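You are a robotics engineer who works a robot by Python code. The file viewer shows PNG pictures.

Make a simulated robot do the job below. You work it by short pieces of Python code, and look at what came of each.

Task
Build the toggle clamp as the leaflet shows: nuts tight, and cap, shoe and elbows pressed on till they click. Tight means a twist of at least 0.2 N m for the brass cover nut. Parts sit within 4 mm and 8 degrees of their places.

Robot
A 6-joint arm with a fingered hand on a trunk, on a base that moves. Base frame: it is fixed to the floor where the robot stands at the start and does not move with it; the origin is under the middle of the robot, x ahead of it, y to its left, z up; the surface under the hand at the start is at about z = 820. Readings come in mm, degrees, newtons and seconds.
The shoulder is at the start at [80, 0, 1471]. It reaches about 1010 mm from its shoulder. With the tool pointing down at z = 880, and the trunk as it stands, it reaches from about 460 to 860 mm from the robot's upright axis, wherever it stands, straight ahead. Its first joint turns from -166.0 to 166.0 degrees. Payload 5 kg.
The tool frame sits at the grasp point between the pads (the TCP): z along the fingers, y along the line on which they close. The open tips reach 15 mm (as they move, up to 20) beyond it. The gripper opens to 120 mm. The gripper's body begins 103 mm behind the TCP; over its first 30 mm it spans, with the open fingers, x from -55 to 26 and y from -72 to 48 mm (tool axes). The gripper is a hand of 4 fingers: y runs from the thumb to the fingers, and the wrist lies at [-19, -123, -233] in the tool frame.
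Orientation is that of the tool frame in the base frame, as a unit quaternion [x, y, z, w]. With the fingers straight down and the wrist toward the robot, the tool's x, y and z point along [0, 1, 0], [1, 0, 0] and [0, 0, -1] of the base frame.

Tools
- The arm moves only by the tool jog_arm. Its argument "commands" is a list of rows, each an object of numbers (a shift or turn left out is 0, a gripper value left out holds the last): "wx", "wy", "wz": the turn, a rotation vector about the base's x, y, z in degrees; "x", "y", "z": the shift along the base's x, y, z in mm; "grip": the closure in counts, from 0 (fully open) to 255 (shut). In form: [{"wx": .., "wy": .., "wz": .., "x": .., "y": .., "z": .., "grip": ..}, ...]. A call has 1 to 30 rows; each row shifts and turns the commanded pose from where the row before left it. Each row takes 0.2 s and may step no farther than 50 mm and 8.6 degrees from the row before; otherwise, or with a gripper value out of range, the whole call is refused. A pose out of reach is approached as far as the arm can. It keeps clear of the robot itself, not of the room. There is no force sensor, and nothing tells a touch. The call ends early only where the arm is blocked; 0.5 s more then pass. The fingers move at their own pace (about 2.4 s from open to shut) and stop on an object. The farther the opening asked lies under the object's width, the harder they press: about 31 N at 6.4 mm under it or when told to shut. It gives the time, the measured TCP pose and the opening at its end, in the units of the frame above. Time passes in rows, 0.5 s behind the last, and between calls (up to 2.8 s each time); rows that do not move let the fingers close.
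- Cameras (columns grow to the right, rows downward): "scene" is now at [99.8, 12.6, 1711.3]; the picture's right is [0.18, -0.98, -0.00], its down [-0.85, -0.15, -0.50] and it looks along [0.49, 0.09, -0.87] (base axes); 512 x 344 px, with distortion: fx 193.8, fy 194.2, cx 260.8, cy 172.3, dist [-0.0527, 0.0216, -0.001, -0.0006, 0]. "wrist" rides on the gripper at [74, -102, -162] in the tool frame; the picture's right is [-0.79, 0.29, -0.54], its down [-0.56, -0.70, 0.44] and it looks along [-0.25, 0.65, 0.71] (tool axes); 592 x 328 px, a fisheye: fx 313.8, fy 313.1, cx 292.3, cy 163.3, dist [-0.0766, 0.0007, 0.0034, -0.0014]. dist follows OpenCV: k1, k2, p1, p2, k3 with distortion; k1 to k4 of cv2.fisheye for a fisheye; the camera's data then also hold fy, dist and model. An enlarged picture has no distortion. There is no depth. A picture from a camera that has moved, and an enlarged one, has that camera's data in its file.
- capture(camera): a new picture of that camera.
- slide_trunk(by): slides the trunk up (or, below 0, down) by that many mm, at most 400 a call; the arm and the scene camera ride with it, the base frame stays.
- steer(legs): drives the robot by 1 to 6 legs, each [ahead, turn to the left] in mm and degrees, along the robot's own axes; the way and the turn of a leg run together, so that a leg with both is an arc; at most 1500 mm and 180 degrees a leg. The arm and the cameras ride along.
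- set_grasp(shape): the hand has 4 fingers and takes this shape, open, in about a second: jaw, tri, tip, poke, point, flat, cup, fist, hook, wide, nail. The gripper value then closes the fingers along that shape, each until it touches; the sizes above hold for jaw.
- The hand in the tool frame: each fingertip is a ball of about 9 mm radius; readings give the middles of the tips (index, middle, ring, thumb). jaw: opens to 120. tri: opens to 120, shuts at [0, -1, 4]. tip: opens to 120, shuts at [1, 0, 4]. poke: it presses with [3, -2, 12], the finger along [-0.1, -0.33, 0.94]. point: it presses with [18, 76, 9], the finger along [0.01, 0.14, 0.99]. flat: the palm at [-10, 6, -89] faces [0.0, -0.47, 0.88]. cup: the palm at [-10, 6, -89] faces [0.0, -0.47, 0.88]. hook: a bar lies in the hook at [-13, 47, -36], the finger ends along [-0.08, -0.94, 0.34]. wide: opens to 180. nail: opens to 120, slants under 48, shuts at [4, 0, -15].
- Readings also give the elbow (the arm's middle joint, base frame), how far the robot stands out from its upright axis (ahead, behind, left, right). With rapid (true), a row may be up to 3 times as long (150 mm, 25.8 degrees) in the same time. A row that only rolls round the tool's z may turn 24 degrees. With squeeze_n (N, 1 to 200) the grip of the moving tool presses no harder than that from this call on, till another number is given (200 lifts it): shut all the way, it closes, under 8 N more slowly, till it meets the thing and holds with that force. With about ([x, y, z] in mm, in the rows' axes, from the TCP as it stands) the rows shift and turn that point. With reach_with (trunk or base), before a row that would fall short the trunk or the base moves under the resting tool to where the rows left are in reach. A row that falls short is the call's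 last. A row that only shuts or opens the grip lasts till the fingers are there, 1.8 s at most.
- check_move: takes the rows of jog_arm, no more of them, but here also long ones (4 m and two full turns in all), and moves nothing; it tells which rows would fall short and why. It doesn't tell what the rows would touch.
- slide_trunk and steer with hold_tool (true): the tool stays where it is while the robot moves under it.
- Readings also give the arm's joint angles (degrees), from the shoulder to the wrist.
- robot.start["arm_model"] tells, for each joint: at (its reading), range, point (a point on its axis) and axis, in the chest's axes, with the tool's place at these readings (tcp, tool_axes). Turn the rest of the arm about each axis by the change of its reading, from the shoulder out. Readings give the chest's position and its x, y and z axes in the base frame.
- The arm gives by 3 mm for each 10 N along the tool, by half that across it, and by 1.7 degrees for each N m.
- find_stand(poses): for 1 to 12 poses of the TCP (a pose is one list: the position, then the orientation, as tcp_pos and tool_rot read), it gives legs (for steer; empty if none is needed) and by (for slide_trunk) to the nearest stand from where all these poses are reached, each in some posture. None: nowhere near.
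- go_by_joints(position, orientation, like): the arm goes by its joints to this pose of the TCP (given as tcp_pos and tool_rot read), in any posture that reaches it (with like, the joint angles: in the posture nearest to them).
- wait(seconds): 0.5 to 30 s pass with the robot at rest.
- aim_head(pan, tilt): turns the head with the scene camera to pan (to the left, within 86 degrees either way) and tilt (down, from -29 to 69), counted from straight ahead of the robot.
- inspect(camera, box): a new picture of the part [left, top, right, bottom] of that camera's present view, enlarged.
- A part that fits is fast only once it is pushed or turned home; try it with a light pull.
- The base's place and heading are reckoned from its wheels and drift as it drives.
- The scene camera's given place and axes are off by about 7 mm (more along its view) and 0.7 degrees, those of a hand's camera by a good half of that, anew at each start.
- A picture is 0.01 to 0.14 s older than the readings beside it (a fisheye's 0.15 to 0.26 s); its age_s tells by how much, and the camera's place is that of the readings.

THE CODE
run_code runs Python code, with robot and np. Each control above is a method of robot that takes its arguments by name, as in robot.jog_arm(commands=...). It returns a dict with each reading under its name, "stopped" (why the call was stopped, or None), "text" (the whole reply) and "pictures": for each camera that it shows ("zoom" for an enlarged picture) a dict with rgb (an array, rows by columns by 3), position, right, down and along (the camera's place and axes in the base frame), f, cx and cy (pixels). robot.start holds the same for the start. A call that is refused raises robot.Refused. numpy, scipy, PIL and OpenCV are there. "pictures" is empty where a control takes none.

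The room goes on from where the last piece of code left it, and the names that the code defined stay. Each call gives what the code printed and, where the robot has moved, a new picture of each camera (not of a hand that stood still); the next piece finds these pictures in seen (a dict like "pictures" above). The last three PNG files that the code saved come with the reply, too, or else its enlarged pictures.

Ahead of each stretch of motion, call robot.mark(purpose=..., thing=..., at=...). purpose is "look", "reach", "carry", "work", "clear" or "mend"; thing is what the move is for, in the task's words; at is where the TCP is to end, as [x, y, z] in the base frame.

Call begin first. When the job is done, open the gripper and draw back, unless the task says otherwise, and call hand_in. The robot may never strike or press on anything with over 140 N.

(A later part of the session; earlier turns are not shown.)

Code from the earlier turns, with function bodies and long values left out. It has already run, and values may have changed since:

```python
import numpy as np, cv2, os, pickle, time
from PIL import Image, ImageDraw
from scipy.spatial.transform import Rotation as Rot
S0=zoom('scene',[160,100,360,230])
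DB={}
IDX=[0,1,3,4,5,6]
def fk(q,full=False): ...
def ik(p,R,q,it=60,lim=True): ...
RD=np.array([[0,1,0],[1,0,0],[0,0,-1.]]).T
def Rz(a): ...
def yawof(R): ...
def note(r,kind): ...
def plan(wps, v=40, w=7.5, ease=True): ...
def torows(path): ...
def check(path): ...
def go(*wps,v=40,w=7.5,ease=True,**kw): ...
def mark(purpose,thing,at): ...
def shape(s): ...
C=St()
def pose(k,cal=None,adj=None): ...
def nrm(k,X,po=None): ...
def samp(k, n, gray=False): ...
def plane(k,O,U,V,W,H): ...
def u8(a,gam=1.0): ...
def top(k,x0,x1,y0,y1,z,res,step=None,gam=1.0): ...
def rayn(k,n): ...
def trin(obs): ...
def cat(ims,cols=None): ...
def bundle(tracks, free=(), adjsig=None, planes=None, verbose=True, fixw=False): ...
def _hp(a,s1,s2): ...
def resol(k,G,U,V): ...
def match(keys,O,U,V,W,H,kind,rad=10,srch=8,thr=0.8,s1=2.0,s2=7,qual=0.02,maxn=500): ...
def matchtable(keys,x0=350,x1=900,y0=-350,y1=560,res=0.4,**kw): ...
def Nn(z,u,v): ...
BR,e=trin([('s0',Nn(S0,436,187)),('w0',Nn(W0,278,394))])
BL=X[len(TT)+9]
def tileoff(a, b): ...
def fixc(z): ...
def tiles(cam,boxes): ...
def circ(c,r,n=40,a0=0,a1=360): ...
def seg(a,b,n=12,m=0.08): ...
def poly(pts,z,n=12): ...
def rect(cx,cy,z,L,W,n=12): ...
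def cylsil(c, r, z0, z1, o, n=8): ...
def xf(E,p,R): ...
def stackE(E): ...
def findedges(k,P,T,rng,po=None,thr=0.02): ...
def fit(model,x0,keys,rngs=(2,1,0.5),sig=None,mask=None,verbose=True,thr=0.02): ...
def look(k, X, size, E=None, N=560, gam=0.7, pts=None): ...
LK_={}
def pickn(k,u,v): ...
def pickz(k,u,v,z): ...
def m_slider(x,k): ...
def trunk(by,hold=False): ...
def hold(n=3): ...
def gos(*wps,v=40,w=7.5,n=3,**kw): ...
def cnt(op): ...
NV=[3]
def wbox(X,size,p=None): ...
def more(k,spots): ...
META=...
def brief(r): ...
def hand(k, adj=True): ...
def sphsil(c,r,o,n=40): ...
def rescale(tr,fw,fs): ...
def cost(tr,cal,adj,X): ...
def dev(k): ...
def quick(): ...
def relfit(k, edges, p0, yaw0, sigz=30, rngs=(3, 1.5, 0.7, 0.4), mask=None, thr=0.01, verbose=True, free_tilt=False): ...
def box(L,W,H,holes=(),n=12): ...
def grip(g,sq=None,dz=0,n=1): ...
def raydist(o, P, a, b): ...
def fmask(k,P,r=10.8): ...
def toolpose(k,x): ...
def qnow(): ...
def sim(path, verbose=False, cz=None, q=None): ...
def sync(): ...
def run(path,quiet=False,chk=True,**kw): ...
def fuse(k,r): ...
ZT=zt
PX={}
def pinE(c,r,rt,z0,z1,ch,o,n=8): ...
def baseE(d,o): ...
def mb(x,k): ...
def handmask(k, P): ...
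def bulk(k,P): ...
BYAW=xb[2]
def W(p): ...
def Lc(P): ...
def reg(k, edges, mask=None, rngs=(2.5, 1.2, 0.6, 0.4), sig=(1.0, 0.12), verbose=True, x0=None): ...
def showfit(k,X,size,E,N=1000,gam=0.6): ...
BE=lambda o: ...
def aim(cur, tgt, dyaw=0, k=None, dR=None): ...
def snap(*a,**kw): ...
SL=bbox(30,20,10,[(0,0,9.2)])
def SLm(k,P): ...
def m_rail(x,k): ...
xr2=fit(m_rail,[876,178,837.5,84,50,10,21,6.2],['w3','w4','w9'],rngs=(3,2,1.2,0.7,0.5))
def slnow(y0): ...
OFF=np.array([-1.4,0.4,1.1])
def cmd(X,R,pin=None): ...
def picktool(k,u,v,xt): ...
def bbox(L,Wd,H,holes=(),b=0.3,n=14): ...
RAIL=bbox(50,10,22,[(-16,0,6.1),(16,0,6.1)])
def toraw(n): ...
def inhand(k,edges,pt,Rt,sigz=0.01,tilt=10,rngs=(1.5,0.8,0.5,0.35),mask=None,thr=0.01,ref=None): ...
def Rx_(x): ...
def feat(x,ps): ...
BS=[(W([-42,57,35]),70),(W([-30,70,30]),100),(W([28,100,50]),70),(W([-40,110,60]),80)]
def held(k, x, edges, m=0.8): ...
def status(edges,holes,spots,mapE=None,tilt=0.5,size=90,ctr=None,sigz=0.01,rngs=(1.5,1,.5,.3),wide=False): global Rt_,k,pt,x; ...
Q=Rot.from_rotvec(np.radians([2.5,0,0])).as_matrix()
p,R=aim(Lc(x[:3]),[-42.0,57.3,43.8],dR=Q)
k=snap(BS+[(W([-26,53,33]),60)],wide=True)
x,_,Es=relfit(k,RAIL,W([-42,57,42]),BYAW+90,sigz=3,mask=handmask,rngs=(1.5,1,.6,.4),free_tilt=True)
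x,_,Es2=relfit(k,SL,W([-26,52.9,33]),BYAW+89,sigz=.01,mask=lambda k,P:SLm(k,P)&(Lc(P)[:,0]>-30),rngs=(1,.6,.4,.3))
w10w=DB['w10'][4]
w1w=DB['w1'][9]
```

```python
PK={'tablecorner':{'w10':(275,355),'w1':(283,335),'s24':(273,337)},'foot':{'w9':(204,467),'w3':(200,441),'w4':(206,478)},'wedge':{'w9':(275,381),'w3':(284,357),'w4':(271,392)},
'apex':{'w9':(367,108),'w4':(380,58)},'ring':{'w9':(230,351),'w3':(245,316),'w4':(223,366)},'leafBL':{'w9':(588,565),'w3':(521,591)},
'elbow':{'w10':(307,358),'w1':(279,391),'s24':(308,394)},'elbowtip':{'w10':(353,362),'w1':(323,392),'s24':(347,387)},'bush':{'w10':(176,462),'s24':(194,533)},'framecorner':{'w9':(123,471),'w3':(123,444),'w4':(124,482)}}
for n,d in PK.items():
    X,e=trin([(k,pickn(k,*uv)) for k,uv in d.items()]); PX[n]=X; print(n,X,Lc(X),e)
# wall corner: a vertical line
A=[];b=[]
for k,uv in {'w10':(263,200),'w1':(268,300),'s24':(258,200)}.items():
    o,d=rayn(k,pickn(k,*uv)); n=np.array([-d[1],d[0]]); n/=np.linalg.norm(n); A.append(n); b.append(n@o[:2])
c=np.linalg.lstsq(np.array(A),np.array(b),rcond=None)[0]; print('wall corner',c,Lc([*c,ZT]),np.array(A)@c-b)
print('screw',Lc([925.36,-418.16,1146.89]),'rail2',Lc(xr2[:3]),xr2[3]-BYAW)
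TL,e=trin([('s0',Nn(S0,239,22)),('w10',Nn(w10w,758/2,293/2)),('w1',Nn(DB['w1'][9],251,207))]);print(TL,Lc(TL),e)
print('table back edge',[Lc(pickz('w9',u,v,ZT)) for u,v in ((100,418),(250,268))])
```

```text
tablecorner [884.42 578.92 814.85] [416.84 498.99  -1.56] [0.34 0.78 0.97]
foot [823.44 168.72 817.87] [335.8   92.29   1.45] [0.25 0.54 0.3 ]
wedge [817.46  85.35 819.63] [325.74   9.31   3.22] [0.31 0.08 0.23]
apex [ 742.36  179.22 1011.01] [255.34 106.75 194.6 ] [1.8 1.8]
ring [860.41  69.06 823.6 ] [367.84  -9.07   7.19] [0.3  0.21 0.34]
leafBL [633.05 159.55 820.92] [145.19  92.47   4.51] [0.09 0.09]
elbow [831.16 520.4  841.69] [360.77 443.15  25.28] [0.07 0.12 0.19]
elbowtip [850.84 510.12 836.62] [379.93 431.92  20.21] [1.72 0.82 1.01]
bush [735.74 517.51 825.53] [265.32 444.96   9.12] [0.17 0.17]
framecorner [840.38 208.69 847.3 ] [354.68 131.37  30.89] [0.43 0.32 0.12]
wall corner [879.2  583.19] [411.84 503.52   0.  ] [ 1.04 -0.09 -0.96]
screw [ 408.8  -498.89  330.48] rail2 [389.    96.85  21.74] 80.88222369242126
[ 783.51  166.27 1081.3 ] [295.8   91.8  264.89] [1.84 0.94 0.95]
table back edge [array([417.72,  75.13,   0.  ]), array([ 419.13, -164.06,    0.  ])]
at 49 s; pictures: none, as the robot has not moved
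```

```python
lib=r'''
def caps(a,b,ra,rb=None,step=7):
    a=np.array(a,float);b=np.array(b,float); rb=ra if rb is None else rb; n=max(2,int(np.linalg.norm(b-a)/step)+1); t=np.linspace(0,1,n)[:,None]
    return np.c_[a+(b-a)*t,ra+(rb-ra)*t]
def handS(op=26,shp='nail'):
    h=op/2+9.8
    if shp=='nail' and op<=50:
        ti,di,pi=(4.5,h,-9),(5.5,h+12.5,-20),(9.5,34+op*0.42,-51); tt,ip,mc=(3.5,-h,-9),(3.5,-h-27,-24),(2,-50-op*0.3,-62)
    else:
        ti,di,pi=(3,h,5),(4.5,h+4,-13),(9,30+op*0.32,-45); tt,ip,mc=(1,-h,5),(1,-h-13,-22),(1,-45-op*0.25,-60)
    S={'index':np.vstack([caps(ti,di,9.5,10),caps(di,pi,10,11),caps(pi,(16,30,-95),11,13)]),
       'thumb':np.vstack([caps(tt,ip,10,12),caps(ip,mc,12,14),caps(mc,(0,-45,-110),15,22)]),
       'mid':np.vstack([caps((-11.5,-4,-54),(-12,5,-32),10),caps((-12,5,-32),(-10,30,-48),10,11),caps((-10,30,-48),(-8,30,-95),11,13)]),
       'ring':np.vstack([caps((-33,-8,-62),(-34,0,-42),10),caps((-34,0,-42),(-33,25,-55),10,11),caps((-33,25,-55),(-32,28,-98),11,13)]),
       'palm':np.vstack([caps((x_,26,-103),(x2,-45,-145),20,24,10) for x_,x2 in ((8,-2),(-14,-18),(-36,-34))]+[caps((-19,-45,-140),(-19,-80,-176),36,38,10)]),
       'cam':np.vstack([caps((76,-108,-169),(76,-108,-169),24),caps((76,-108,-169),(10,-90,-180),12)])}
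    return S
def armS(q,ch,Rc=np.eye(3)):
    T,P,A=fk(q,True); P=P@Rc.T+ch; A=A@Rc.T
    return {'upper':caps(P[1],P[2],62,62,25),'elbow':caps(P[2]-A[2]*25,P[2]+A[2]*25,62,62,25),'fore':caps(P[2],P[4],52,42,20),'wrist':np.vstack([caps(P[4]-A[4]*22,P[4]+A[4]*22,44,44,12),caps(P[4],P[5],42,42,15)])}
def allS(t,R,q,ch,op=26,shp='nail'):
    S={n:np.c_[s[:,:3]@R.T+t,s[:,3]] for n,s in handS(op,shp).items()}
    if q is not None: S.update(armS(q,ch))
    return S
def drawS(k,X,size,S,N=800):
    im=look(k,X,size,None,N=N,gam=0.6); O,U,V=LK_[k]; o,_=pose(k); a=np.cross(U,V); a/=np.linalg.norm(a); px=np.linalg.norm(U)
    for j,(n,s) in enumerate(S.items()):
        m=np.zeros((N,N),np.uint8)
        for c in s:
            v=c[:3]-o; f=((O-o)@a)/(v@a); Q=o+v*f-O; cv2.circle(m,(int(Q@U/px**2),int(Q@V/px**2)),int(c[3]*f/px),1,-1)
        cv2.drawContours(im,cv2.findContours(m,cv2.RETR_EXTERNAL,cv2.CHAIN_APPROX_NONE)[0],-1,[(255,0,0),(0,255,255),(255,255,0),(255,0,255),(0,0,255),(255,128,0)][j%6],1)
    return im
'''
open('lib14.py','w').write(lib); exec(lib)
ims=[]
for ks,kw in (('s2','w3'),('s4','w4'),('s1','w1')):
    r=META[kw]['r']; t,R=hand(kw); S=allS(t,R,np.array(r['joint angles'])[IDX],np.array(r['chest position']),min(r['opening'],50))
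    ims.append(drawS(ks,t+R@[0,-60,-130],420,S,700))
DB['s25']=tiles('scene',[[205,140,305,207]]); r=C.r; t,R=hand('w23')
ims.append(drawS('s25',t+R@[0,-60,-130],420,allS(t,R,qnow(),np.array(r['chest position']),20),700))
cat(ims,2).save('a.png')
```

```text
at 49 s; pictures: a.png
```

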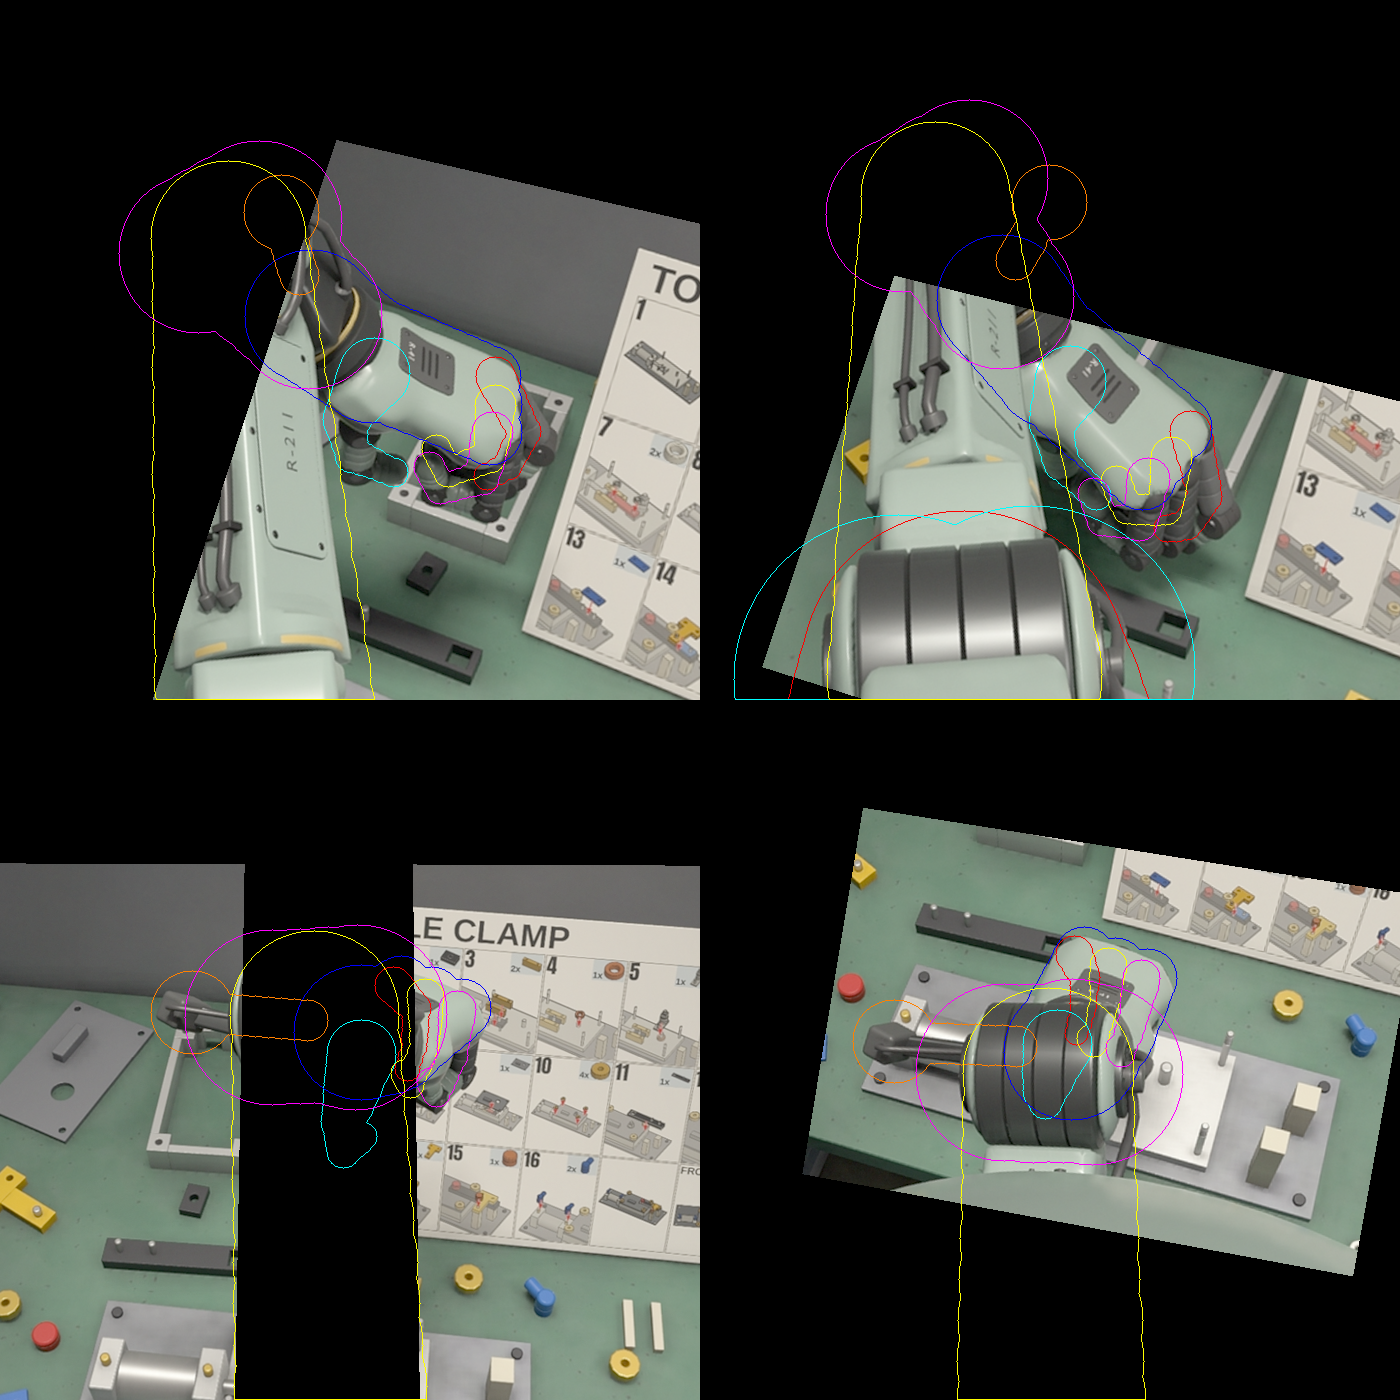

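```python
ims=[]
for ks,kw in (('s2','w3'),('s4','w4')):
    r=META[kw]['r']; t,R=hand(kw); S=allS(t,R,None,None,min(r['opening'],50))
    ims.append(drawS(ks,t+R@[-10,0,-50],170,{n:S[n] for n in ('index','thumb','mid','ring')},800))
cat(ims,2).save('a.png')
def picktool2(ks,kw,u,v,xt):
    t,R=hand(kw); o,d=rayn(ks,pickn(ks,u,v)); o=R.T@(o-t); d=R.T@d; return o+d*(xt-o[0])/d[0]
```

```text
at 49 s; pictures: a.png
```

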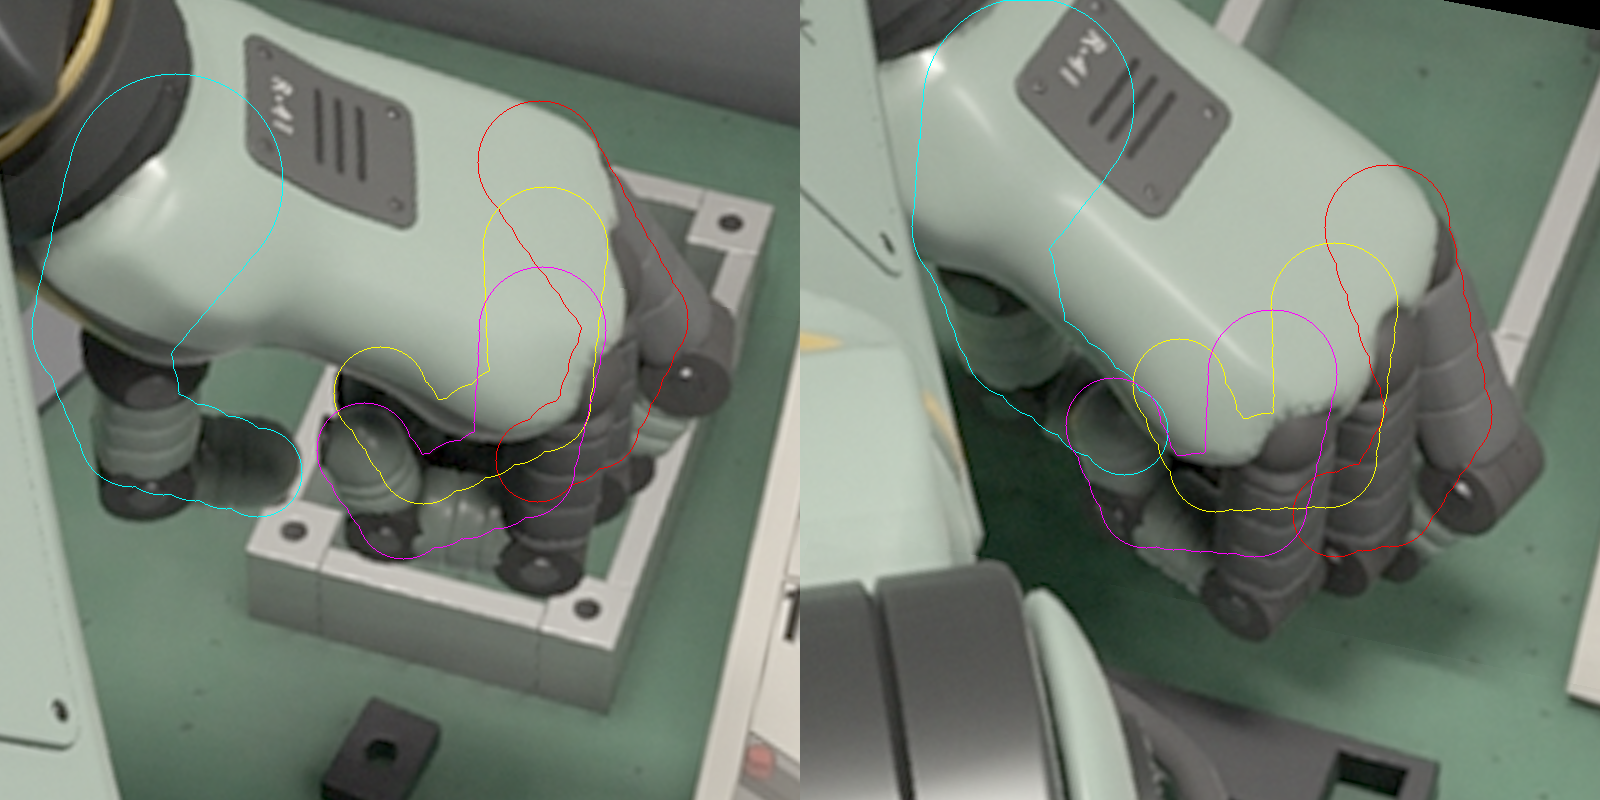

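```python
def tritool(obs):
    A=np.zeros((3,3));b=np.zeros(3);rs=[]
    for ks,kw,u,v in obs:
        t,R=hand(kw); o,d=rayn(ks,pickn(ks,u,v)); o=R.T@(o-t); d=R.T@d; rs.append((o,d)); M=np.eye(3)-np.outer(d,d); A+=M; b+=M@o
    X=np.linalg.solve(A,b); return X,[round(float(np.linalg.norm(np.cross(X-o,d))),1) for o,d in rs]
print('ring PIP',tritool([('s2','w3',539,568),('s4','w4',437,603)]),picktool2('s2','w3',539,568,-45),picktool2('s4','w4',437,603,-45))
print('ring DIP',tritool([('s2','w3',381,538),('s4','w4',322,521)]),picktool2('s2','w3',381,538,-43))
print('index PIP',[picktool2('s2','w3',686,374,a) for a in (-3,0)],[picktool2('s4','w4',662,494,a) for a in (-3,0)])
print('thumb IP',picktool2('s2','w3',147,490,-7.5),'MCP',picktool2('s2','w3',148,385,-10),'mid PIP',picktool2('s4','w4',540,570,-22))
print([ (a,picktool('w17',292,450,a)) for a in (14,17,20)],[ (a,picktool('w17',368,632,a)) for a in (12,14)])
```

```text
ring PIP (array([-46.41,  27.88, -38.09]), [0.3, 0.3]) [-45.    28.07 -35.75] [-45.    27.23 -36.42]
ring DIP (array([-36.12,  -4.77, -35.42]), [0.3, 0.3]) [-43.    -5.02 -45.13]
index PIP [array([ -3.  ,  61.71, -47.31]), array([  0.  ,  62.14, -43.63])] [array([ -3.  ,  58.72, -44.42]), array([  0.  ,  57.49, -40.26])]
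thumb IP [ -7.5  -55.19 -17.85] MCP [-10.   -53.06 -57.21] mid PIP [-22.    39.95 -28.58]
[(14, array([ 14.  ,  59.86, -39.23])), (17, array([ 17.  ,  52.3 , -45.13])), (20, array([ 20.  ,  44.75, -51.03]))] [(12, array([ 12.  ,  40.96, -13.08])), (14, array([ 14.  ,  36.66, -17.7 ]))]
at 49 s; pictures: none, as the robot has not moved
```

```python
lib=r'''
def handS(op=26,shp='nail'):
    h=op/2+9.8
    if shp=='nail' and op<=50:
        ti,di,pi=(4.5,h,-9),(5,h+14,-18.5),(6.5,48+op*0.3,-42); tt,ip,mc=(3.5,-h,-9),(3.5,-h-26,-22),(2,-50-op*0.2,-60)
    else:
        ti,di,pi=(2,h,7),(3,h+6,-10),(6.5,40+op*0.3,-40); tt,ip,mc=(1,-h,7),(1,-h-14,-19),(1,-44-op*0.25,-57)
    S={'index':np.vstack([caps(ti,di,9.5,10),caps(di,pi,10,11),caps(pi,(12,32,-92),11,13)]),
       'thumb':np.vstack([caps(tt,ip,10,12),caps(ip,mc,12,14),caps(mc,(0,-45,-110),15,20)]),
       'mid':np.vstack([caps((-11.5,-4,-54),(-12,3,-32),10),caps((-12,3,-32),(-13,33,-33),10,11),caps((-13,33,-33),(-10,32,-92),11,13)]),
       'ring':np.vstack([caps((-33,-8,-62),(-32,-4,-39),10),caps((-32,-4,-39),(-36,28,-37),10,11),caps((-36,28,-37),(-34,28,-92),11,13)]),
       'palm':np.vstack([caps((x_,26,-100),(x2,-45,-143),19,23,10) for x_,x2 in ((8,-2),(-14,-18),(-36,-34))]+[caps((-19,-45,-140),(-19,-80,-176),35,37,10)]),
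       'cam':np.vstack([caps((76,-105,-166),(80,-112,-172),18),caps((70,-105,-170),(10,-90,-180),13)])}
    return S
def armS(q,ch,Rc=np.eye(3)):
    T,P,A=fk(q,True); P=P@Rc.T+ch; A=A@Rc.T
    return {'upper':caps(P[1],P[2],58,58,25),'elbow':caps(P[2]-A[2]*12,P[2]+A[2]*12,58,58,25),'fore':caps(P[2],P[4],52,42,20),'wrist':np.vstack([caps(P[4]-A[4]*10,P[4]+A[4]*10,42,42,12),caps(P[4],P[5],40,38,15)])}
def sd_poly(p,V):
    V=np.array(V,float); d=np.full(len(p),1e9); ins=np.ones(len(p),bool); sgn=np.sign(np.cross(np.r_[V[1]-V[0],0],np.r_[V[2]-V[1],0])[2])
    for i in range(len(V)):
        a,b=V[i],V[(i+1)%len(V)]; e=b-a; w=p-a; t=np.clip(w@e/(e@e),0,1); d=np.minimum(d,np.linalg.norm(w-t[:,None]*e,axis=1)); ins&=sgn*(e[0]*w[:,1]-e[1]*w[:,0])>=0
    return np.where(ins,-d,d)
def sd_ext(a,b): return np.hypot(np.maximum(a,0),np.maximum(b,0))+np.minimum(np.maximum(a,b),0)
def o_prismY(V,y0,y1): return lambda P: sd_ext(sd_poly(P[:,[0,2]],V),np.maximum(y0-P[:,1],P[:,1]-y1))
def o_prismZ(V,z0,z1): return lambda P: sd_ext(sd_poly(P[:,:2],V),np.maximum(z0-P[:,2],P[:,2]-z1))
def o_box(x0,x1,y0,y1,z0,z1): return o_prismZ([(x0,y0),(x1,y0),(x1,y1),(x0,y1)],z0,z1)
def o_cyl(x,y,r,z1,z0=0): return lambda P: sd_ext(np.hypot(P[:,0]-x,P[:,1]-y)-r,np.maximum(z0-P[:,2],P[:,2]-z1))
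def clear(S,skip=(),env=None):
    out=[]
    names=np.concatenate([[n]*len(s) for n,s in S.items()]); A=np.vstack(list(S.values())); P=Lc(A[:,:3])
    for on,f in (env or ENV).items():
        if on in skip: continue
        d=f(P)-A[:,3]; i=d.argmin(); out.append((round(float(d[i]),1),str(names[i]),on))
    return sorted(out)
def Rg(yaw,tau=0,phi=0):
    # yaw: closing direction; tau>0 leans the hand toward its ring-finger side (tool -x); phi>0 lowers the thumb side
    return Rz(yaw)@RD@Rot.from_euler('x',-phi,degrees=True).as_matrix()@Rot.from_euler('y',tau,degrees=True).as_matrix()
def ikpose(t,R,ch,q0=None,head=0):
    Rc=Rz(head); pc=Rc.T@(t-ch); Rl=Rc.T@R
    if q0 is None:
        az=np.degrees(np.arctan2(pc[1],pc[0]-80)); dy=(yawof(Rl)-az+180)%360-180
        q0=np.array([-az,40,50,np.clip(dy*0.5,-35,35),-80,np.clip(-dy,-150,150)])
    return ik(pc,Rl,q0)
'''
open('lib15.py','w').write(lib); exec(lib)
ENV={'wall':lambda P:417-P[:,0],'lwall':lambda P:500-P[:,1],'table':o_box(-112,418,-450,499,-30,0),
'board':o_prismY([(144,4),(296,267),(301,264),(149,1)],-332,93),'wedge':o_prismY([(149,0),(327,0),(268,207)],-248,10),'foot':o_box(145,336,-332,93,0,3),
'frame':o_box(193,356,128,234,0,31),'plate':o_box(-62,38,-50,112,0,20),'cyl':o_box(-47,-5,112,222,0,52),'port1':o_cyl(-26,122,4.5,63),'port2':o_cyl(-26,212,4.5,63),
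'pivot':o_cyl(0,0,5,45),'pin':o_cyl(-26,52.9,4,51.2),'rod':o_box(-34,-18,70,112,0,37),'rail1':o_box(-47,-37,32,82,0,42),'slider':o_box(-36,-16,38,68,0,33),
'rail2':o_prismZ([Lc(xr2[:3]+Rz(xr2[3])@[a,b,0])[:2] for a,b in ((-25,-5),(25,-5),(25,5),(-25,5))],0,22)}
for n,c in {'sFL':(28,100),'sNL':(-52,100),'sFR':(28,-40),'sNR':(-52,-40)}.items(): ENV[n]=o_cyl(*c,3,69.2)
print(Rg(0,30)@[0,0,-1],Rg(0,0,20)@[0,-1,0])
BALL=np.array([4,-1.4,-9.])
res=[]
for yaw in range(-110,61,10):
    for tau in range(-70,61,10):
        R=Rg(yaw+BYAW,tau); t=W([367.8,-9.1,10])-R@BALL
        S=allS(t,R,None,None,24); w=t+R@[-19,-123,-233]; S['wrist']=caps(w,t+R@[-19,-80,-176],48,38,15)
        c=clear(S,skip=('table','rail2')); ct=clear({n:S[n] for n in ('mid','ring','palm','cam')},env={'table':ENV['table']})
        res.append((min(c[0][0],ct[0][0]),yaw,tau,c[:2],ct[0]))
for r_ in sorted(res,reverse=True)[:14]: print(r_)
```

```text
[ 0.   -0.5   0.87] [-0.94  0.   -0.34]
(-14.0, -60, -10, [(-14.0, 'wrist', 'board'), (-2.8, 'cam', 'wall')], (25.4, 'mid', 'table'))
(-14.1, -50, -20, [(-14.1, 'palm', 'wall'), (3.7, 'wrist', 'board')], (27.1, 'mid', 'table'))
(-16.6, -40, -20, [(-16.6, 'wrist', 'board'), (-13.9, 'index', 'wall')], (27.1, 'mid', 'table'))
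(-17.6, -90, 10, [(-17.6, 'wrist', 'board'), (-15.3, 'cam', 'wall')], (19.6, 'ring', 'table'))
(-18.4, 0, -50, [(-18.4, 'index', 'wall'), (-12.6, 'thumb', 'wedge')], (27.0, 'mid', 'table'))
(-20.1, -30, -30, [(-20.1, 'index', 'wall'), (1.3, 'thumb', 'wedge')], (27.9, 'mid', 'table'))
(-21.4, -20, -30, [(-21.4, 'index', 'wall'), (-20.0, 'wrist', 'board')], (27.9, 'mid', 'table'))
(-21.6, -10, -40, [(-21.6, 'index', 'wall'), (-9.8, 'thumb', 'wedge')], (27.9, 'mid', 'table'))
(-22.2, -10, -50, [(-22.2, 'index', 'wall'), (-10.0, 'thumb', 'wedge')], (27.0, 'mid', 'table'))
(-22.3, -40, -30, [(-22.3, 'palm', 'wall'), (4.2, 'thumb', 'foot')], (27.9, 'mid', 'table'))
(-22.9, -20, -40, [(-22.9, 'index', 'wall'), (-5.1, 'thumb', 'wedge')], (27.9, 'mid', 'table'))
(-23.0, 20, 30, [(-23.0, 'palm', 'wall'), (-22.5, 'wrist', 'wedge')], (3.2, 'ring', 'table'))
(-23.3, 10, -60, [(-23.3, 'cam', 'frame'), (-16.9, 'thumb', 'wedge')], (7.7, 'cam', 'table'))
(-23.3, 0, -60, [(-23.3, 'cam', 'frame'), (-18.4, 'index', 'wall')], (7.7, 'cam', 'table'))
at 49 s; pictures: none, as the robot has not moved
```

```python
BALLT=np.array([1.5,0,7.])
for tau in range(10,56,5):
    R=Rg(xr2[3]-180,tau); t=xr2[:3]-[0,0,7]-R@BALLT; row=[]
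    for cz in (1150,1200,1250,1300):
        ch=np.array([0,1,cz]); q,e=ikpose(t,R,ch); row.append((cz,round(e,1),np.round(q).astype(int).tolist()))
    S=allS(t,R,None,None,62,'tip'); S['wrist']=caps(t+R@[-19,-123,-233],t+R@[-19,-80,-176],48,38,15)
    print(tau,clear(S,skip=('rail2',))[:4]); print('    ',row)
```

```text
10 [(-53.4, 'cam', 'wall'), (4.7, 'thumb', 'table'), (21.1, 'ring', 'frame'), (37.8, 'ring', 'foot')]
     [(1150, np.float64(55.3), [-22, 83, 2, -34, -94, 122]), (1200, np.float64(59.6), [-22, 70, 23, -35, -100, 118]), (1250, np.float64(69.7), [-22, 68, 20, -34, -96, 120]), (1300, np.float64(79.8), [-22, 64, 20, -33, -93, 122])]
15 [(-36.9, 'cam', 'wall'), (4.6, 'thumb', 'table'), (18.1, 'ring', 'frame'), (33.6, 'ring', 'foot')]
     [(1150, np.float64(40.1), [-23, 82, 2, -37, -91, 126]), (1200, np.float64(43.4), [-23, 69, 24, -37, -97, 120]), (1250, np.float64(55.7), [-23, 67, 20, -36, -93, 124]), (1300, np.float64(66.5), [-23, 64, 20, -36, -90, 126])]
20 [(-20.1, 'cam', 'wall'), (4.6, 'thumb', 'table'), (15.1, 'ring', 'frame'), (29.3, 'ring', 'foot')]
     [(1150, np.float64(26.3), [-23, 81, 3, -40, -89, 129]), (1200, np.float64(25.4), [-23, 67, 26, -40, -93, 123]), (1250, np.float64(42.6), [-23, 66, 20, -39, -90, 128]), (1300, np.float64(54.2), [-23, 63, 20, -39, -87, 130])]
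25 [(-3.3, 'cam', 'wall'), (4.5, 'thumb', 'table'), (12.4, 'ring', 'frame'), (24.8, 'ring', 'foot')]
     [(1150, np.float64(14.1), [-24, 79, 7, -43, -87, 132]), (1200, np.float64(20.4), [-24, 77, 2, -43, -82, 136]), (1250, np.float64(29.8), [-24, 64, 22, -42, -87, 131]), (1300, np.float64(43.3), [-24, 62, 20, -42, -84, 134])]
30 [(4.5, 'thumb', 'table'), (10.1, 'ring', 'frame'), (12.0, 'thumb', 'wall'), (20.1, 'ring', 'foot')]
     [(1150, np.float64(0.1), [-25, 75, 12, -46, -86, 134]), (1200, np.float64(9.8), [-25, 75, 3, -46, -80, 140]), (1250, np.float64(20.3), [-25, 72, 2, -47, -77, 143]), (1300, np.float64(32.0), [-25, 59, 23, -45, -82, 137])]
35 [(4.5, 'thumb', 'table'), (8.6, 'ring', 'frame'), (11.9, 'thumb', 'wall'), (15.3, 'ring', 'foot')]
     [(1150, np.float64(0.0), [-26, 65, 32, -49, -91, 131]), (1200, np.float64(0.0), [-26, 68, 17, -49, -83, 140]), (1250, np.float64(11.8), [-26, 71, 2, -50, -75, 149]), (1300, np.float64(26.1), [-26, 60, 19, -49, -78, 143])]
40 [(4.4, 'thumb', 'table'), (6.6, 'ring', 'frame'), (10.3, 'ring', 'foot'), (11.9, 'thumb', 'wall')]
     [(1150, np.float64(0.0), [-26, 60, 40, -52, -90, 132]), (1200, np.float64(0.0), [-26, 61, 31, -52, -84, 139]), (1250, np.float64(4.6), [-26, 71, 2, -55, -71, 155]), (1300, np.float64(19.5), [-26, 66, 2, -55, -70, 157])]
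45 [(4.2, 'ring', 'frame'), (4.4, 'thumb', 'table'), (5.3, 'ring', 'foot'), (11.9, 'thumb', 'wall')]
     [(1150, np.float64(0.0), [-27, 57, 44, -54, -88, 134]), (1200, np.float64(0.0), [-27, 56, 36, -55, -83, 141]), (1250, np.float64(0.0), [-27, 62, 17, -57, -75, 153]), (1300, np.float64(16.3), [-27, 63, 7, -59, -70, 160])]
50 [(0.3, 'ring', 'foot'), (1.5, 'ring', 'frame'), (3.3, 'ring', 'table'), (11.9, 'thumb', 'wall')]
     [(1150, np.float64(0.0), [-27, 54, 48, -57, -86, 137]), (1200, np.float64(0.0), [-27, 53, 40, -58, -82, 144]), (1250, np.float64(0.0), [-27, 57, 25, -60, -76, 155]), (1300, np.float64(12.6), [-27, 64, 2, -64, -67, 169])]
55 [(-4.7, 'ring', 'foot'), (-1.9, 'thumb', 'frame'), (-1.7, 'ring', 'table'), (11.8, 'thumb', 'wall')]
     [(1150, np.float64(0.0), [-28, 51, 50, -61, -84, 141]), (1200, np.float64(0.0), [-28, 51, 42, -62, -80, 149]), (1250, np.float64(0.0), [-28, 54, 27, -64, -74, 159]), (1300, np.float64(13.3), [-28, 55, 18, -66, -70, 165])]
at 49 s; pictures: none, as the robot has not moved
```

```python
for yaw in (-90,90):
  for dz in (5,7):
    R=Rg(yaw+BYAW,33); t=W([-10,57,42-dz])-R@BALLT; row=[]
    for cz in (1370,1420,1470,1520,1560):
        ch=np.array([0,1,cz]); q,e=ikpose(t,R,ch); q2,e2=ikpose(t+[0,0,45],R,ch); row.append((cz,round(e,1),round(e2,1),np.round(q).astype(int).tolist()))
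    for op in (46,58):
        S=allS(t,R,None,None,op,'tip'); S['wrist']=caps(t+R@[-19,-123,-233],t+R@[-19,-80,-176],48,38,15)
        print(yaw,dz,op,clear(S,skip=('rail2',))[:5])
  print('    ',row)
```

```text
-90 5 46 [(-3.9, 'thumb', 'rod'), (-1.5, 'thumb', 'cyl'), (-0.1, 'thumb', 'port1'), (3.6, 'thumb', 'sNL'), (6.3, 'index', 'slider')]
-90 5 58 [(-5.7, 'thumb', 'cyl'), (-5.3, 'thumb', 'port1'), (-3.9, 'thumb', 'rod'), (5.8, 'index', 'pivot'), (5.8, 'thumb', 'sNL')]
-90 7 46 [(-5.4, 'thumb', 'rod'), (-2.6, 'thumb', 'cyl'), (-0.2, 'thumb', 'port1'), (2.7, 'thumb', 'sNL'), (4.7, 'thumb', 'plate')]
-90 7 58 [(-7.0, 'thumb', 'cyl'), (-5.5, 'thumb', 'port1'), (-5.4, 'thumb', 'rod'), (4.7, 'thumb', 'plate'), (5.0, 'thumb', 'sNL')]
     [(1370, np.float64(0.0), np.float64(0.0), [-43, -5, 115, -51, -107, 125]), (1420, np.float64(0.0), np.float64(0.0), [-43, -6, 107, -49, -101, 132]), (1470, np.float64(0.0), np.float64(0.0), [-43, -6, 99, -48, -95, 138]), (1520, np.float64(0.0), np.float64(0.0), [-43, -5, 90, -48, -90, 144]), (1560, np.float64(0.0), np.float64(0.0), [-43, -4, 81, -48, -85, 149])]
90 5 46 [(-4.1, 'mid', 'sFL'), (-1.9, 'index', 'rod'), (0.4, 'thumb', 'pivot'), (5.3, 'index', 'cyl'), (5.7, 'thumb', 'slider')]
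90 5 58 [(-4.1, 'mid', 'sFL'), (-4.0, 'thumb', 'pivot'), (-1.9, 'index', 'rod'), (0.6, 'index', 'cyl'), (6.7, 'thumb', 'plate')]
90 7 46 [(-4.1, 'mid', 'sFL'), (-1.9, 'index', 'rod'), (-0.9, 'thumb', 'pivot'), (4.5, 'index', 'cyl'), (4.7, 'thumb', 'plate')]
90 7 58 [(-4.8, 'thumb', 'pivot'), (-4.1, 'mid', 'sFL'), (-1.9, 'index', 'rod'), (0.4, 'index', 'cyl'), (4.7, 'thumb', 'plate')]
     [(1370, np.float64(42.2), np.float64(64.8), [0, 26, 74, 45, -115, -63]), (1420, np.float64(14.9), np.float64(39.5), [0, 26, 65, 41, -115, -70]), (1470, np.float64(0.0), np.float64(12.2), [0, 28, 54, 39, -111, -77]), (1520, np.float64(0.0), np.float64(0.0), [0, 32, 38, 36, -102, -84]), (1560, np.float64(7.5), np.float64(0.0), [0, 44, 7, 35, -86, -95])]
at 49 s; pictures: none, as the robot has not moved
```

```python
lib=r'''
def opof(g): return 120-g*0.4635-0.6
def audit(path,shp='nail',skip=(),cz=None,q=None,op=None,show=4,extra=None,env=None):
    o=sim(path,True,cz,q); ch=np.array(C.r['chest position'],float); Rc=np.array(C.r['chest axes']).T
    if cz is not None: ch[2]=cz
    worst={}
    for i,((p,R,g),qq) in enumerate(zip(path,o)):
        S=allS(p+OFF,MAPR@R,None,None,op if op is not None else max(opof(g),0),shp) if MAPT is None else allS(MAPR@(p+OFF)+MAPT,MAPR@R,None,None,op if op is not None else max(opof(g),0),shp)
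        S.update({n:np.c_[s[:,:3]@MAPR.T+(0 if MAPT is None else MAPT),s[:,3]] for n,s in armS(qq[:6],ch,Rc).items()})
        if extra is not None: S['part']=np.c_[(extra[:,:3]@R.T+p+OFF)@MAPR.T+(0 if MAPT is None else MAPT),extra[:,3]]
        for d,a,b in clear(S,skip,env):
            if b not in worst or d<worst[b][0]: worst[b]=(d,a,b,i)
    print('rows',len(path),sorted(worst.values())[:show]); return o[-1,:6]
MAPR=np.eye(3); MAPT=None
class tmp:
    def __init__(s,p,R,g=None): s.a=(np.array(p,float),R,g)
    def __enter__(s): s.o=(C.p,C.R,C.g); C.p,C.R=s.a[:2]; C.g=C.g if s.a[2] is None else s.a[2]
    def __exit__(s,*a): C.p,C.R,C.g=s.o
'''
open('lib16.py','w').write(lib); exec(lib)
ENV['rod']=lambda P: np.minimum(o_box(-34,-18,70,80,0,37)(P),sd_ext(np.hypot(P[:,0]+26,P[:,2]-30)-6,np.maximum(80-P[:,1],P[:,1]-112)))
RP=Rg(xr2[3]-180,33)
def cb(l,R,ball=BALLT): return W(l)-R@ball-OFF
R1=Rg(-75,22); P1=cb([315,190,95],R1)
rl=Lc(xr2[:3])
for DT in (-190,):
    with tmp(C.p,C.R,0):
        pa1=plan([(C.p+[30,25,45],Rg(-12,2),cnt(66)),(cb([170,170,230],Rg(-50,12)),Rg(-50,12)),(P1-[0,0,DT],R1)],v=45)
    q=audit(pa1,'tip'); print(np.round(q))
    with tmp(P1,R1,cnt(66)):
        pa2=plan([(cb([rl[0]-8,rl[1]+45,58],RP),RP),(cb([rl[0],rl[1],42],RP),RP),(cb([rl[0],rl[1],16],RP),RP)],v=25)
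    q=audit(pa2,'tip',cz=1371.6+DT,q=q,show=7); print(np.round(q))
```

```text
margins [131.1  59.2  11.4 120.9   1.9  74.7] err 0.01 max step [ 4.1  6.6 10.8  6.6  7.7  8.8]
rows 13 [(24.0, 'thumb', 'sNL', 0), (28.6, 'index', 'sFL', 0), (40.2, 'index', 'board', 10), (45.1, 'thumb', 'rail1', 0)]
[ -31.   58.   61.  -43. -104.   97.]
margins [132.9  45.6   0.  115.3  11.8  30.2] err 1.95 max step [ 1.5  7.6 18.4  1.3  7.1 11.6]
rows 9 [(5.7, 'thumb', 'table', 8), (7.8, 'thumb', 'rail2', 8), (9.5, 'ring', 'frame', 8), (11.6, 'thumb', 'wall', 6), (18.5, 'ring', 'foot', 8), (31.8, 'palm', 'board', 1), (44.7, 'index', 'wedge', 8)]
[-25.  72.  12. -48. -83. 139.]
at 49 s; pictures: none, as the robot has not moved
```

```python
RP=Rg(xr2[3]-180,35)
R1=Rg(-82,27); P1=cb([335,175,85],R1)
for DT in (-210,-230,-250):
    with tmp(C.p,C.R,0):
        pa1=plan([(C.p+[30,25,45],Rg(-12,2),cnt(66)),(cb([180,170,230],Rg(-48,14)),Rg(-48,14)),(P1-[0,0,DT],R1)],v=45)
    q=audit(pa1,'tip'); print(np.round(q))
    audit([(P1,R1,cnt(66))]*2,'tip',cz=1371.6+DT,q=q)
    with tmp(P1,R1,cnt(66)):
        pa2=plan([(cb([rl[0]-8,rl[1]+35,55],RP),RP),(cb([rl[0],rl[1],42],RP),RP),(cb([rl[0],rl[1],16],RP),RP)],v=25)
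    q=audit(pa2,'tip',cz=1371.6+DT,q=q,show=7); print(np.round(q))
```

```text
margins [132.2  59.3  11.4 118.6   4.6  65.9] err 0.01 max step [ 4.2  6.8 10.1  6.7  7.8  8.8]
rows 14 [(24.0, 'thumb', 'sNL', 0), (28.6, 'index', 'sFL', 0), (29.1, 'index', 'board', 10), (45.3, 'thumb', 'rail1', 0)]
[ -31.   60.   56.  -45. -103.  106.]
margins [133.3  64.1  53.9 118.6  12.4  65.9] err 0.00 max step [0. 0. 0. 0. 0. 0.]
rows 2 [(31.0, 'palm', 'board', 0), (43.8, 'thumb', 'frame', 0), (53.2, 'elbow', 'sNL', 0), (64.8, 'elbow', 'port1', 0)]
margins [133.6  55.3  26.1 114.9  13.5  39.3] err 0.02 max step [ 1.5  3.6 10.   1.2  3.6  8. ]
rows 8 [(5.7, 'thumb', 'table', 7), (7.8, 'thumb', 'rail2', 6), (9.0, 'ring', 'frame', 7), (11.6, 'thumb', 'wall', 5), (16.5, 'ring', 'foot', 7), (29.7, 'palm', 'board', 0), (43.5, 'index', 'wedge', 7)]
[-26.  66.  28. -49. -89. 133.]
margins [132.2  59.3  11.4 118.3   4.6  67.3] err 0.01 max step [ 4.2  6.8 10.   6.7  7.8  8.6]
rows 14 [(24.0, 'thumb', 'sNL', 0), (28.6, 'index', 'sFL', 0), (34.2, 'index', 'board', 10), (45.3, 'thumb', 'rail1', 0)]
[ -31.   61.   56.  -46. -104.  105.]
margins [133.3  62.7  54.5 118.3  11.   67.3] err 0.00 max step [0. 0. 0. 0. 0. 0.]
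rows 2 [(31.0, 'palm', 'board', 0), (42.4, 'elbow', 'sNL', 0), (43.8, 'thumb', 'frame', 0), (53.5, 'elbow', 'port1', 0)]
margins [133.6  55.   29.1 114.8  12.1  41.9] err 0.02 max step [1.5 3.1 8.9 1.1 3.2 7.8]
rows 8 [(5.7, 'thumb', 'table', 7), (7.8, 'thumb', 'rail2', 6), (9.0, 'ring', 'frame', 7), (11.6, 'thumb', 'wall', 5), (16.5, 'ring', 'foot', 7), (29.7, 'palm', 'board', 0), (43.5, 'index', 'wedge', 7)]
[-26.  66.  32. -49. -91. 130.]
margins [132.2  59.3  11.4 117.9   4.6  68.7] err 0.01 max step [ 4.2  6.8 10.   6.7  7.8  8.4]
rows 14 [(24.0, 'thumb', 'sNL', 0), (28.6, 'index', 'sFL', 0), (40.9, 'index', 'board', 9), (45.3, 'thumb', 'rail1', 0)]
[ -31.   63.   57.  -46. -105.  103.]
margins [133.3  61.2  54.8 117.9   9.7  68.7] err 0.00 max step [0. 0. 0. 0. 0. 0.]
rows 2 [(31.0, 'palm', 'board', 0), (32.6, 'elbow', 'sNL', 0), (42.9, 'elbow', 'port1', 0), (43.8, 'thumb', 'frame', 0)]
margins [133.6  54.3  30.9 114.6  10.9  44.1] err 0.01 max step [1.5 2.7 8.2 1.1 3.  7.6]
rows 8 [(5.7, 'thumb', 'table', 7), (7.8, 'thumb', 'rail2', 6), (9.0, 'ring', 'frame', 7), (11.6, 'thumb', 'wall', 5), (16.5, 'ring', 'foot', 7), (29.7, 'palm', 'board', 0), (34.7, 'elbow', 'sNL', 0)]
[-26.  66.  34. -49. -93. 128.]
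at 49 s; pictures: none, as the robot has not moved
```

```python
DT=-210
mark('reach','second brass rail',cb([rl[0],rl[1],16],RP))
shape('tip')
pa1=plan([(C.p+[30,25,45],Rg(-12,2),cnt(66)),(cb([180,170,230],Rg(-48,14)),Rg(-48,14)),(P1-[0,0,DT],R1)],v=45)
r=run(pa1); print(r['fingertips'])
trunk(DT)
r=robot.wait(seconds=0.5); note(r,'wait'); quick()
k=snap([(xr2[:3],90),(PX['ring'],50),(C.p,120)],wide=True,scene=[C.p+[0,0,50]])
t,R=hand(k); S=allS(t,R,None,None,C.r['opening'],'tip')
Image.fromarray(drawS(k,t+R@[0,0,-15],170,{n:S[n] for n in ('index','thumb','mid')},1000)).save('a.png')
```

```text
tip 107.9 [[0.1, 68.1, 4.5], [-10.9, -3.8, -56.7], [-33.4, -9.8, -64.9], [1.2, -68.1, 3.5]]
t 52.9 tcp [814.6, 251.0, 1116.1] yaw -81.8 dev [-0.9  0.7  0.2] [-0.06 -0.38  0.24] open 66.3 elb [399.2, 189.2, 1198.4] q [ -31   59   57  -46 -103  106] stop None
[[0.4, 41.8, 4.7], [-11.3, -4.0, -54.9], [-32.8, -7.9, -64.8], [0.1, -42.9, 3.9]]
t 56.2 tcp [814.8, 250.5, 906.4] yaw -81.4 dev [-0.7  0.2  0.5] [-0.03 -0.38  0.6 ] open 66.3 elb [397.0, 188.0, 986.5] q [ -31   59   58  -46 -103  105] stop None
chest [1.2, -0.4, 1161.3] -210.10000000000014
  hand [813.11 250.85 906.16] dev [-2.4   0.58  0.3 ] [-0.08 -0.41  0.46] tips [0.4, 41.8, 4.7] [0.1, -42.9, 3.9]
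view w25
at 57 s; pictures: scene, wrist, a.png
```

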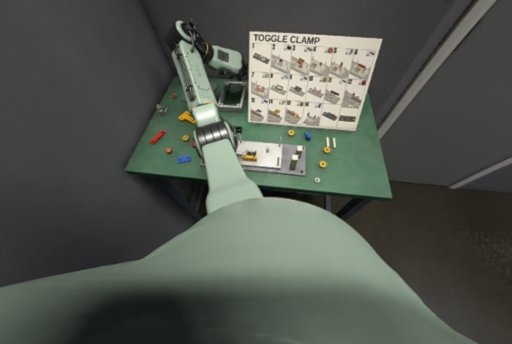

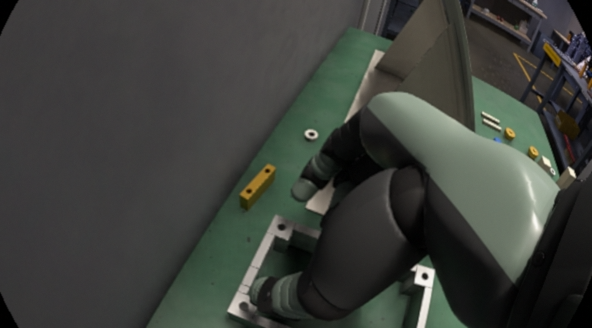

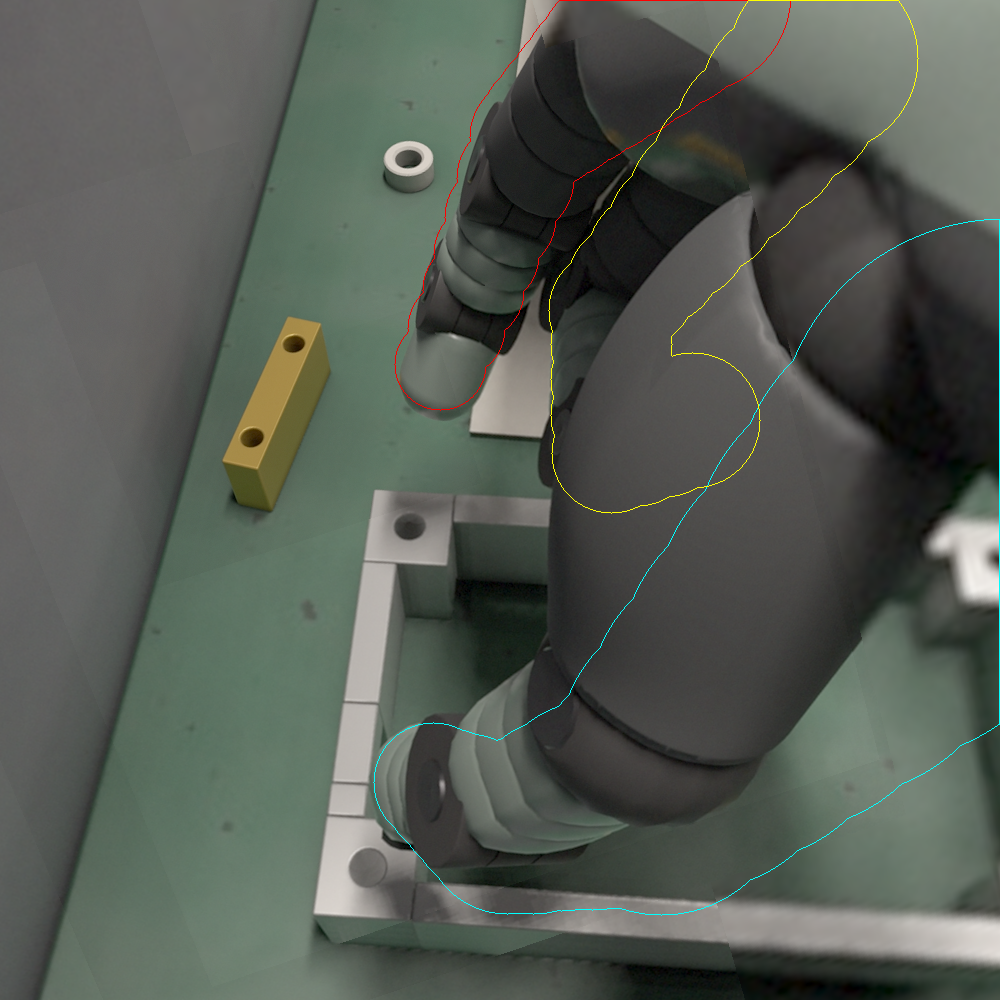

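```python
print('IP',picktool(k,433,790,12),'MCP',picktool(k,552,700,12),'tip',picktool(k,440,372,1),'DIP',picktool(k,428,290,11),'PIP',picktool(k,478,168,15),'ttip',picktool(k,425,783,1))
x,xt,E=relfit(k,RAIL,xr2[:3],xr2[3],sigz=.01,mask=handmask,rngs=(2.5,1.5,.8,.5,.3)); print(Lc(x[:3]),x[3]-BYAW)
DB['s25']+=tiles('scene',[[x_,y_,x_+85,y_+57] for x_,y_ in ((240,30),(300,30),(240,80),(300,80),(275,125),(130,85),(130,125))])
DB['s26']=DB.pop('s25')[-7:]
for t_ in DB['s26']: print(t_['position'])
Uy=(BR-BL)/np.linalg.norm(BR-BL); Vy=BL-TL; Vy-=Uy*(Vy@Uy); Vy/=np.linalg.norm(Vy)
a,_=plane('s26',TL+Uy*200+Vy*110,Uy*0.18,Vy*0.18,1300,1100); Image.fromarray(u8(a,0.8)).save('a.png')
a,_=plane('s26',TL+Uy*200+Vy*20,Uy*0.18,Vy*0.18,1300,600); Image.fromarray(u8(a,0.8)).save('b.png')
```

```text
IP [ 12.   -52.16 -17.47] MCP [ 12.   -50.28 -51.46] tip [ 1.   42.98  9.34] DIP [11.   48.72 -6.43] PIP [ 15.    51.76 -36.15] ttip [  1.   -42.13  10.52]
x [878.76 176.06 838.15  83.89   0.     0.  ] sd [0.03 0.04 0.01 0.1  0.   0.  ]
  w25 199/200 med 0.05
[391.41  96.9   21.74] 81.07320678514678
[  99.7   12.8 1401.9]
[  99.7   12.8 1401.9]
[  99.7   12.8 1401.9]
[  99.7   12.8 1401.9]
[  99.7   12.8 1401.9]
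[  99.7   12.8 1401.9]
[  99.7   12.8 1401.9]
at 57 s; pictures: a.png, b.png
```

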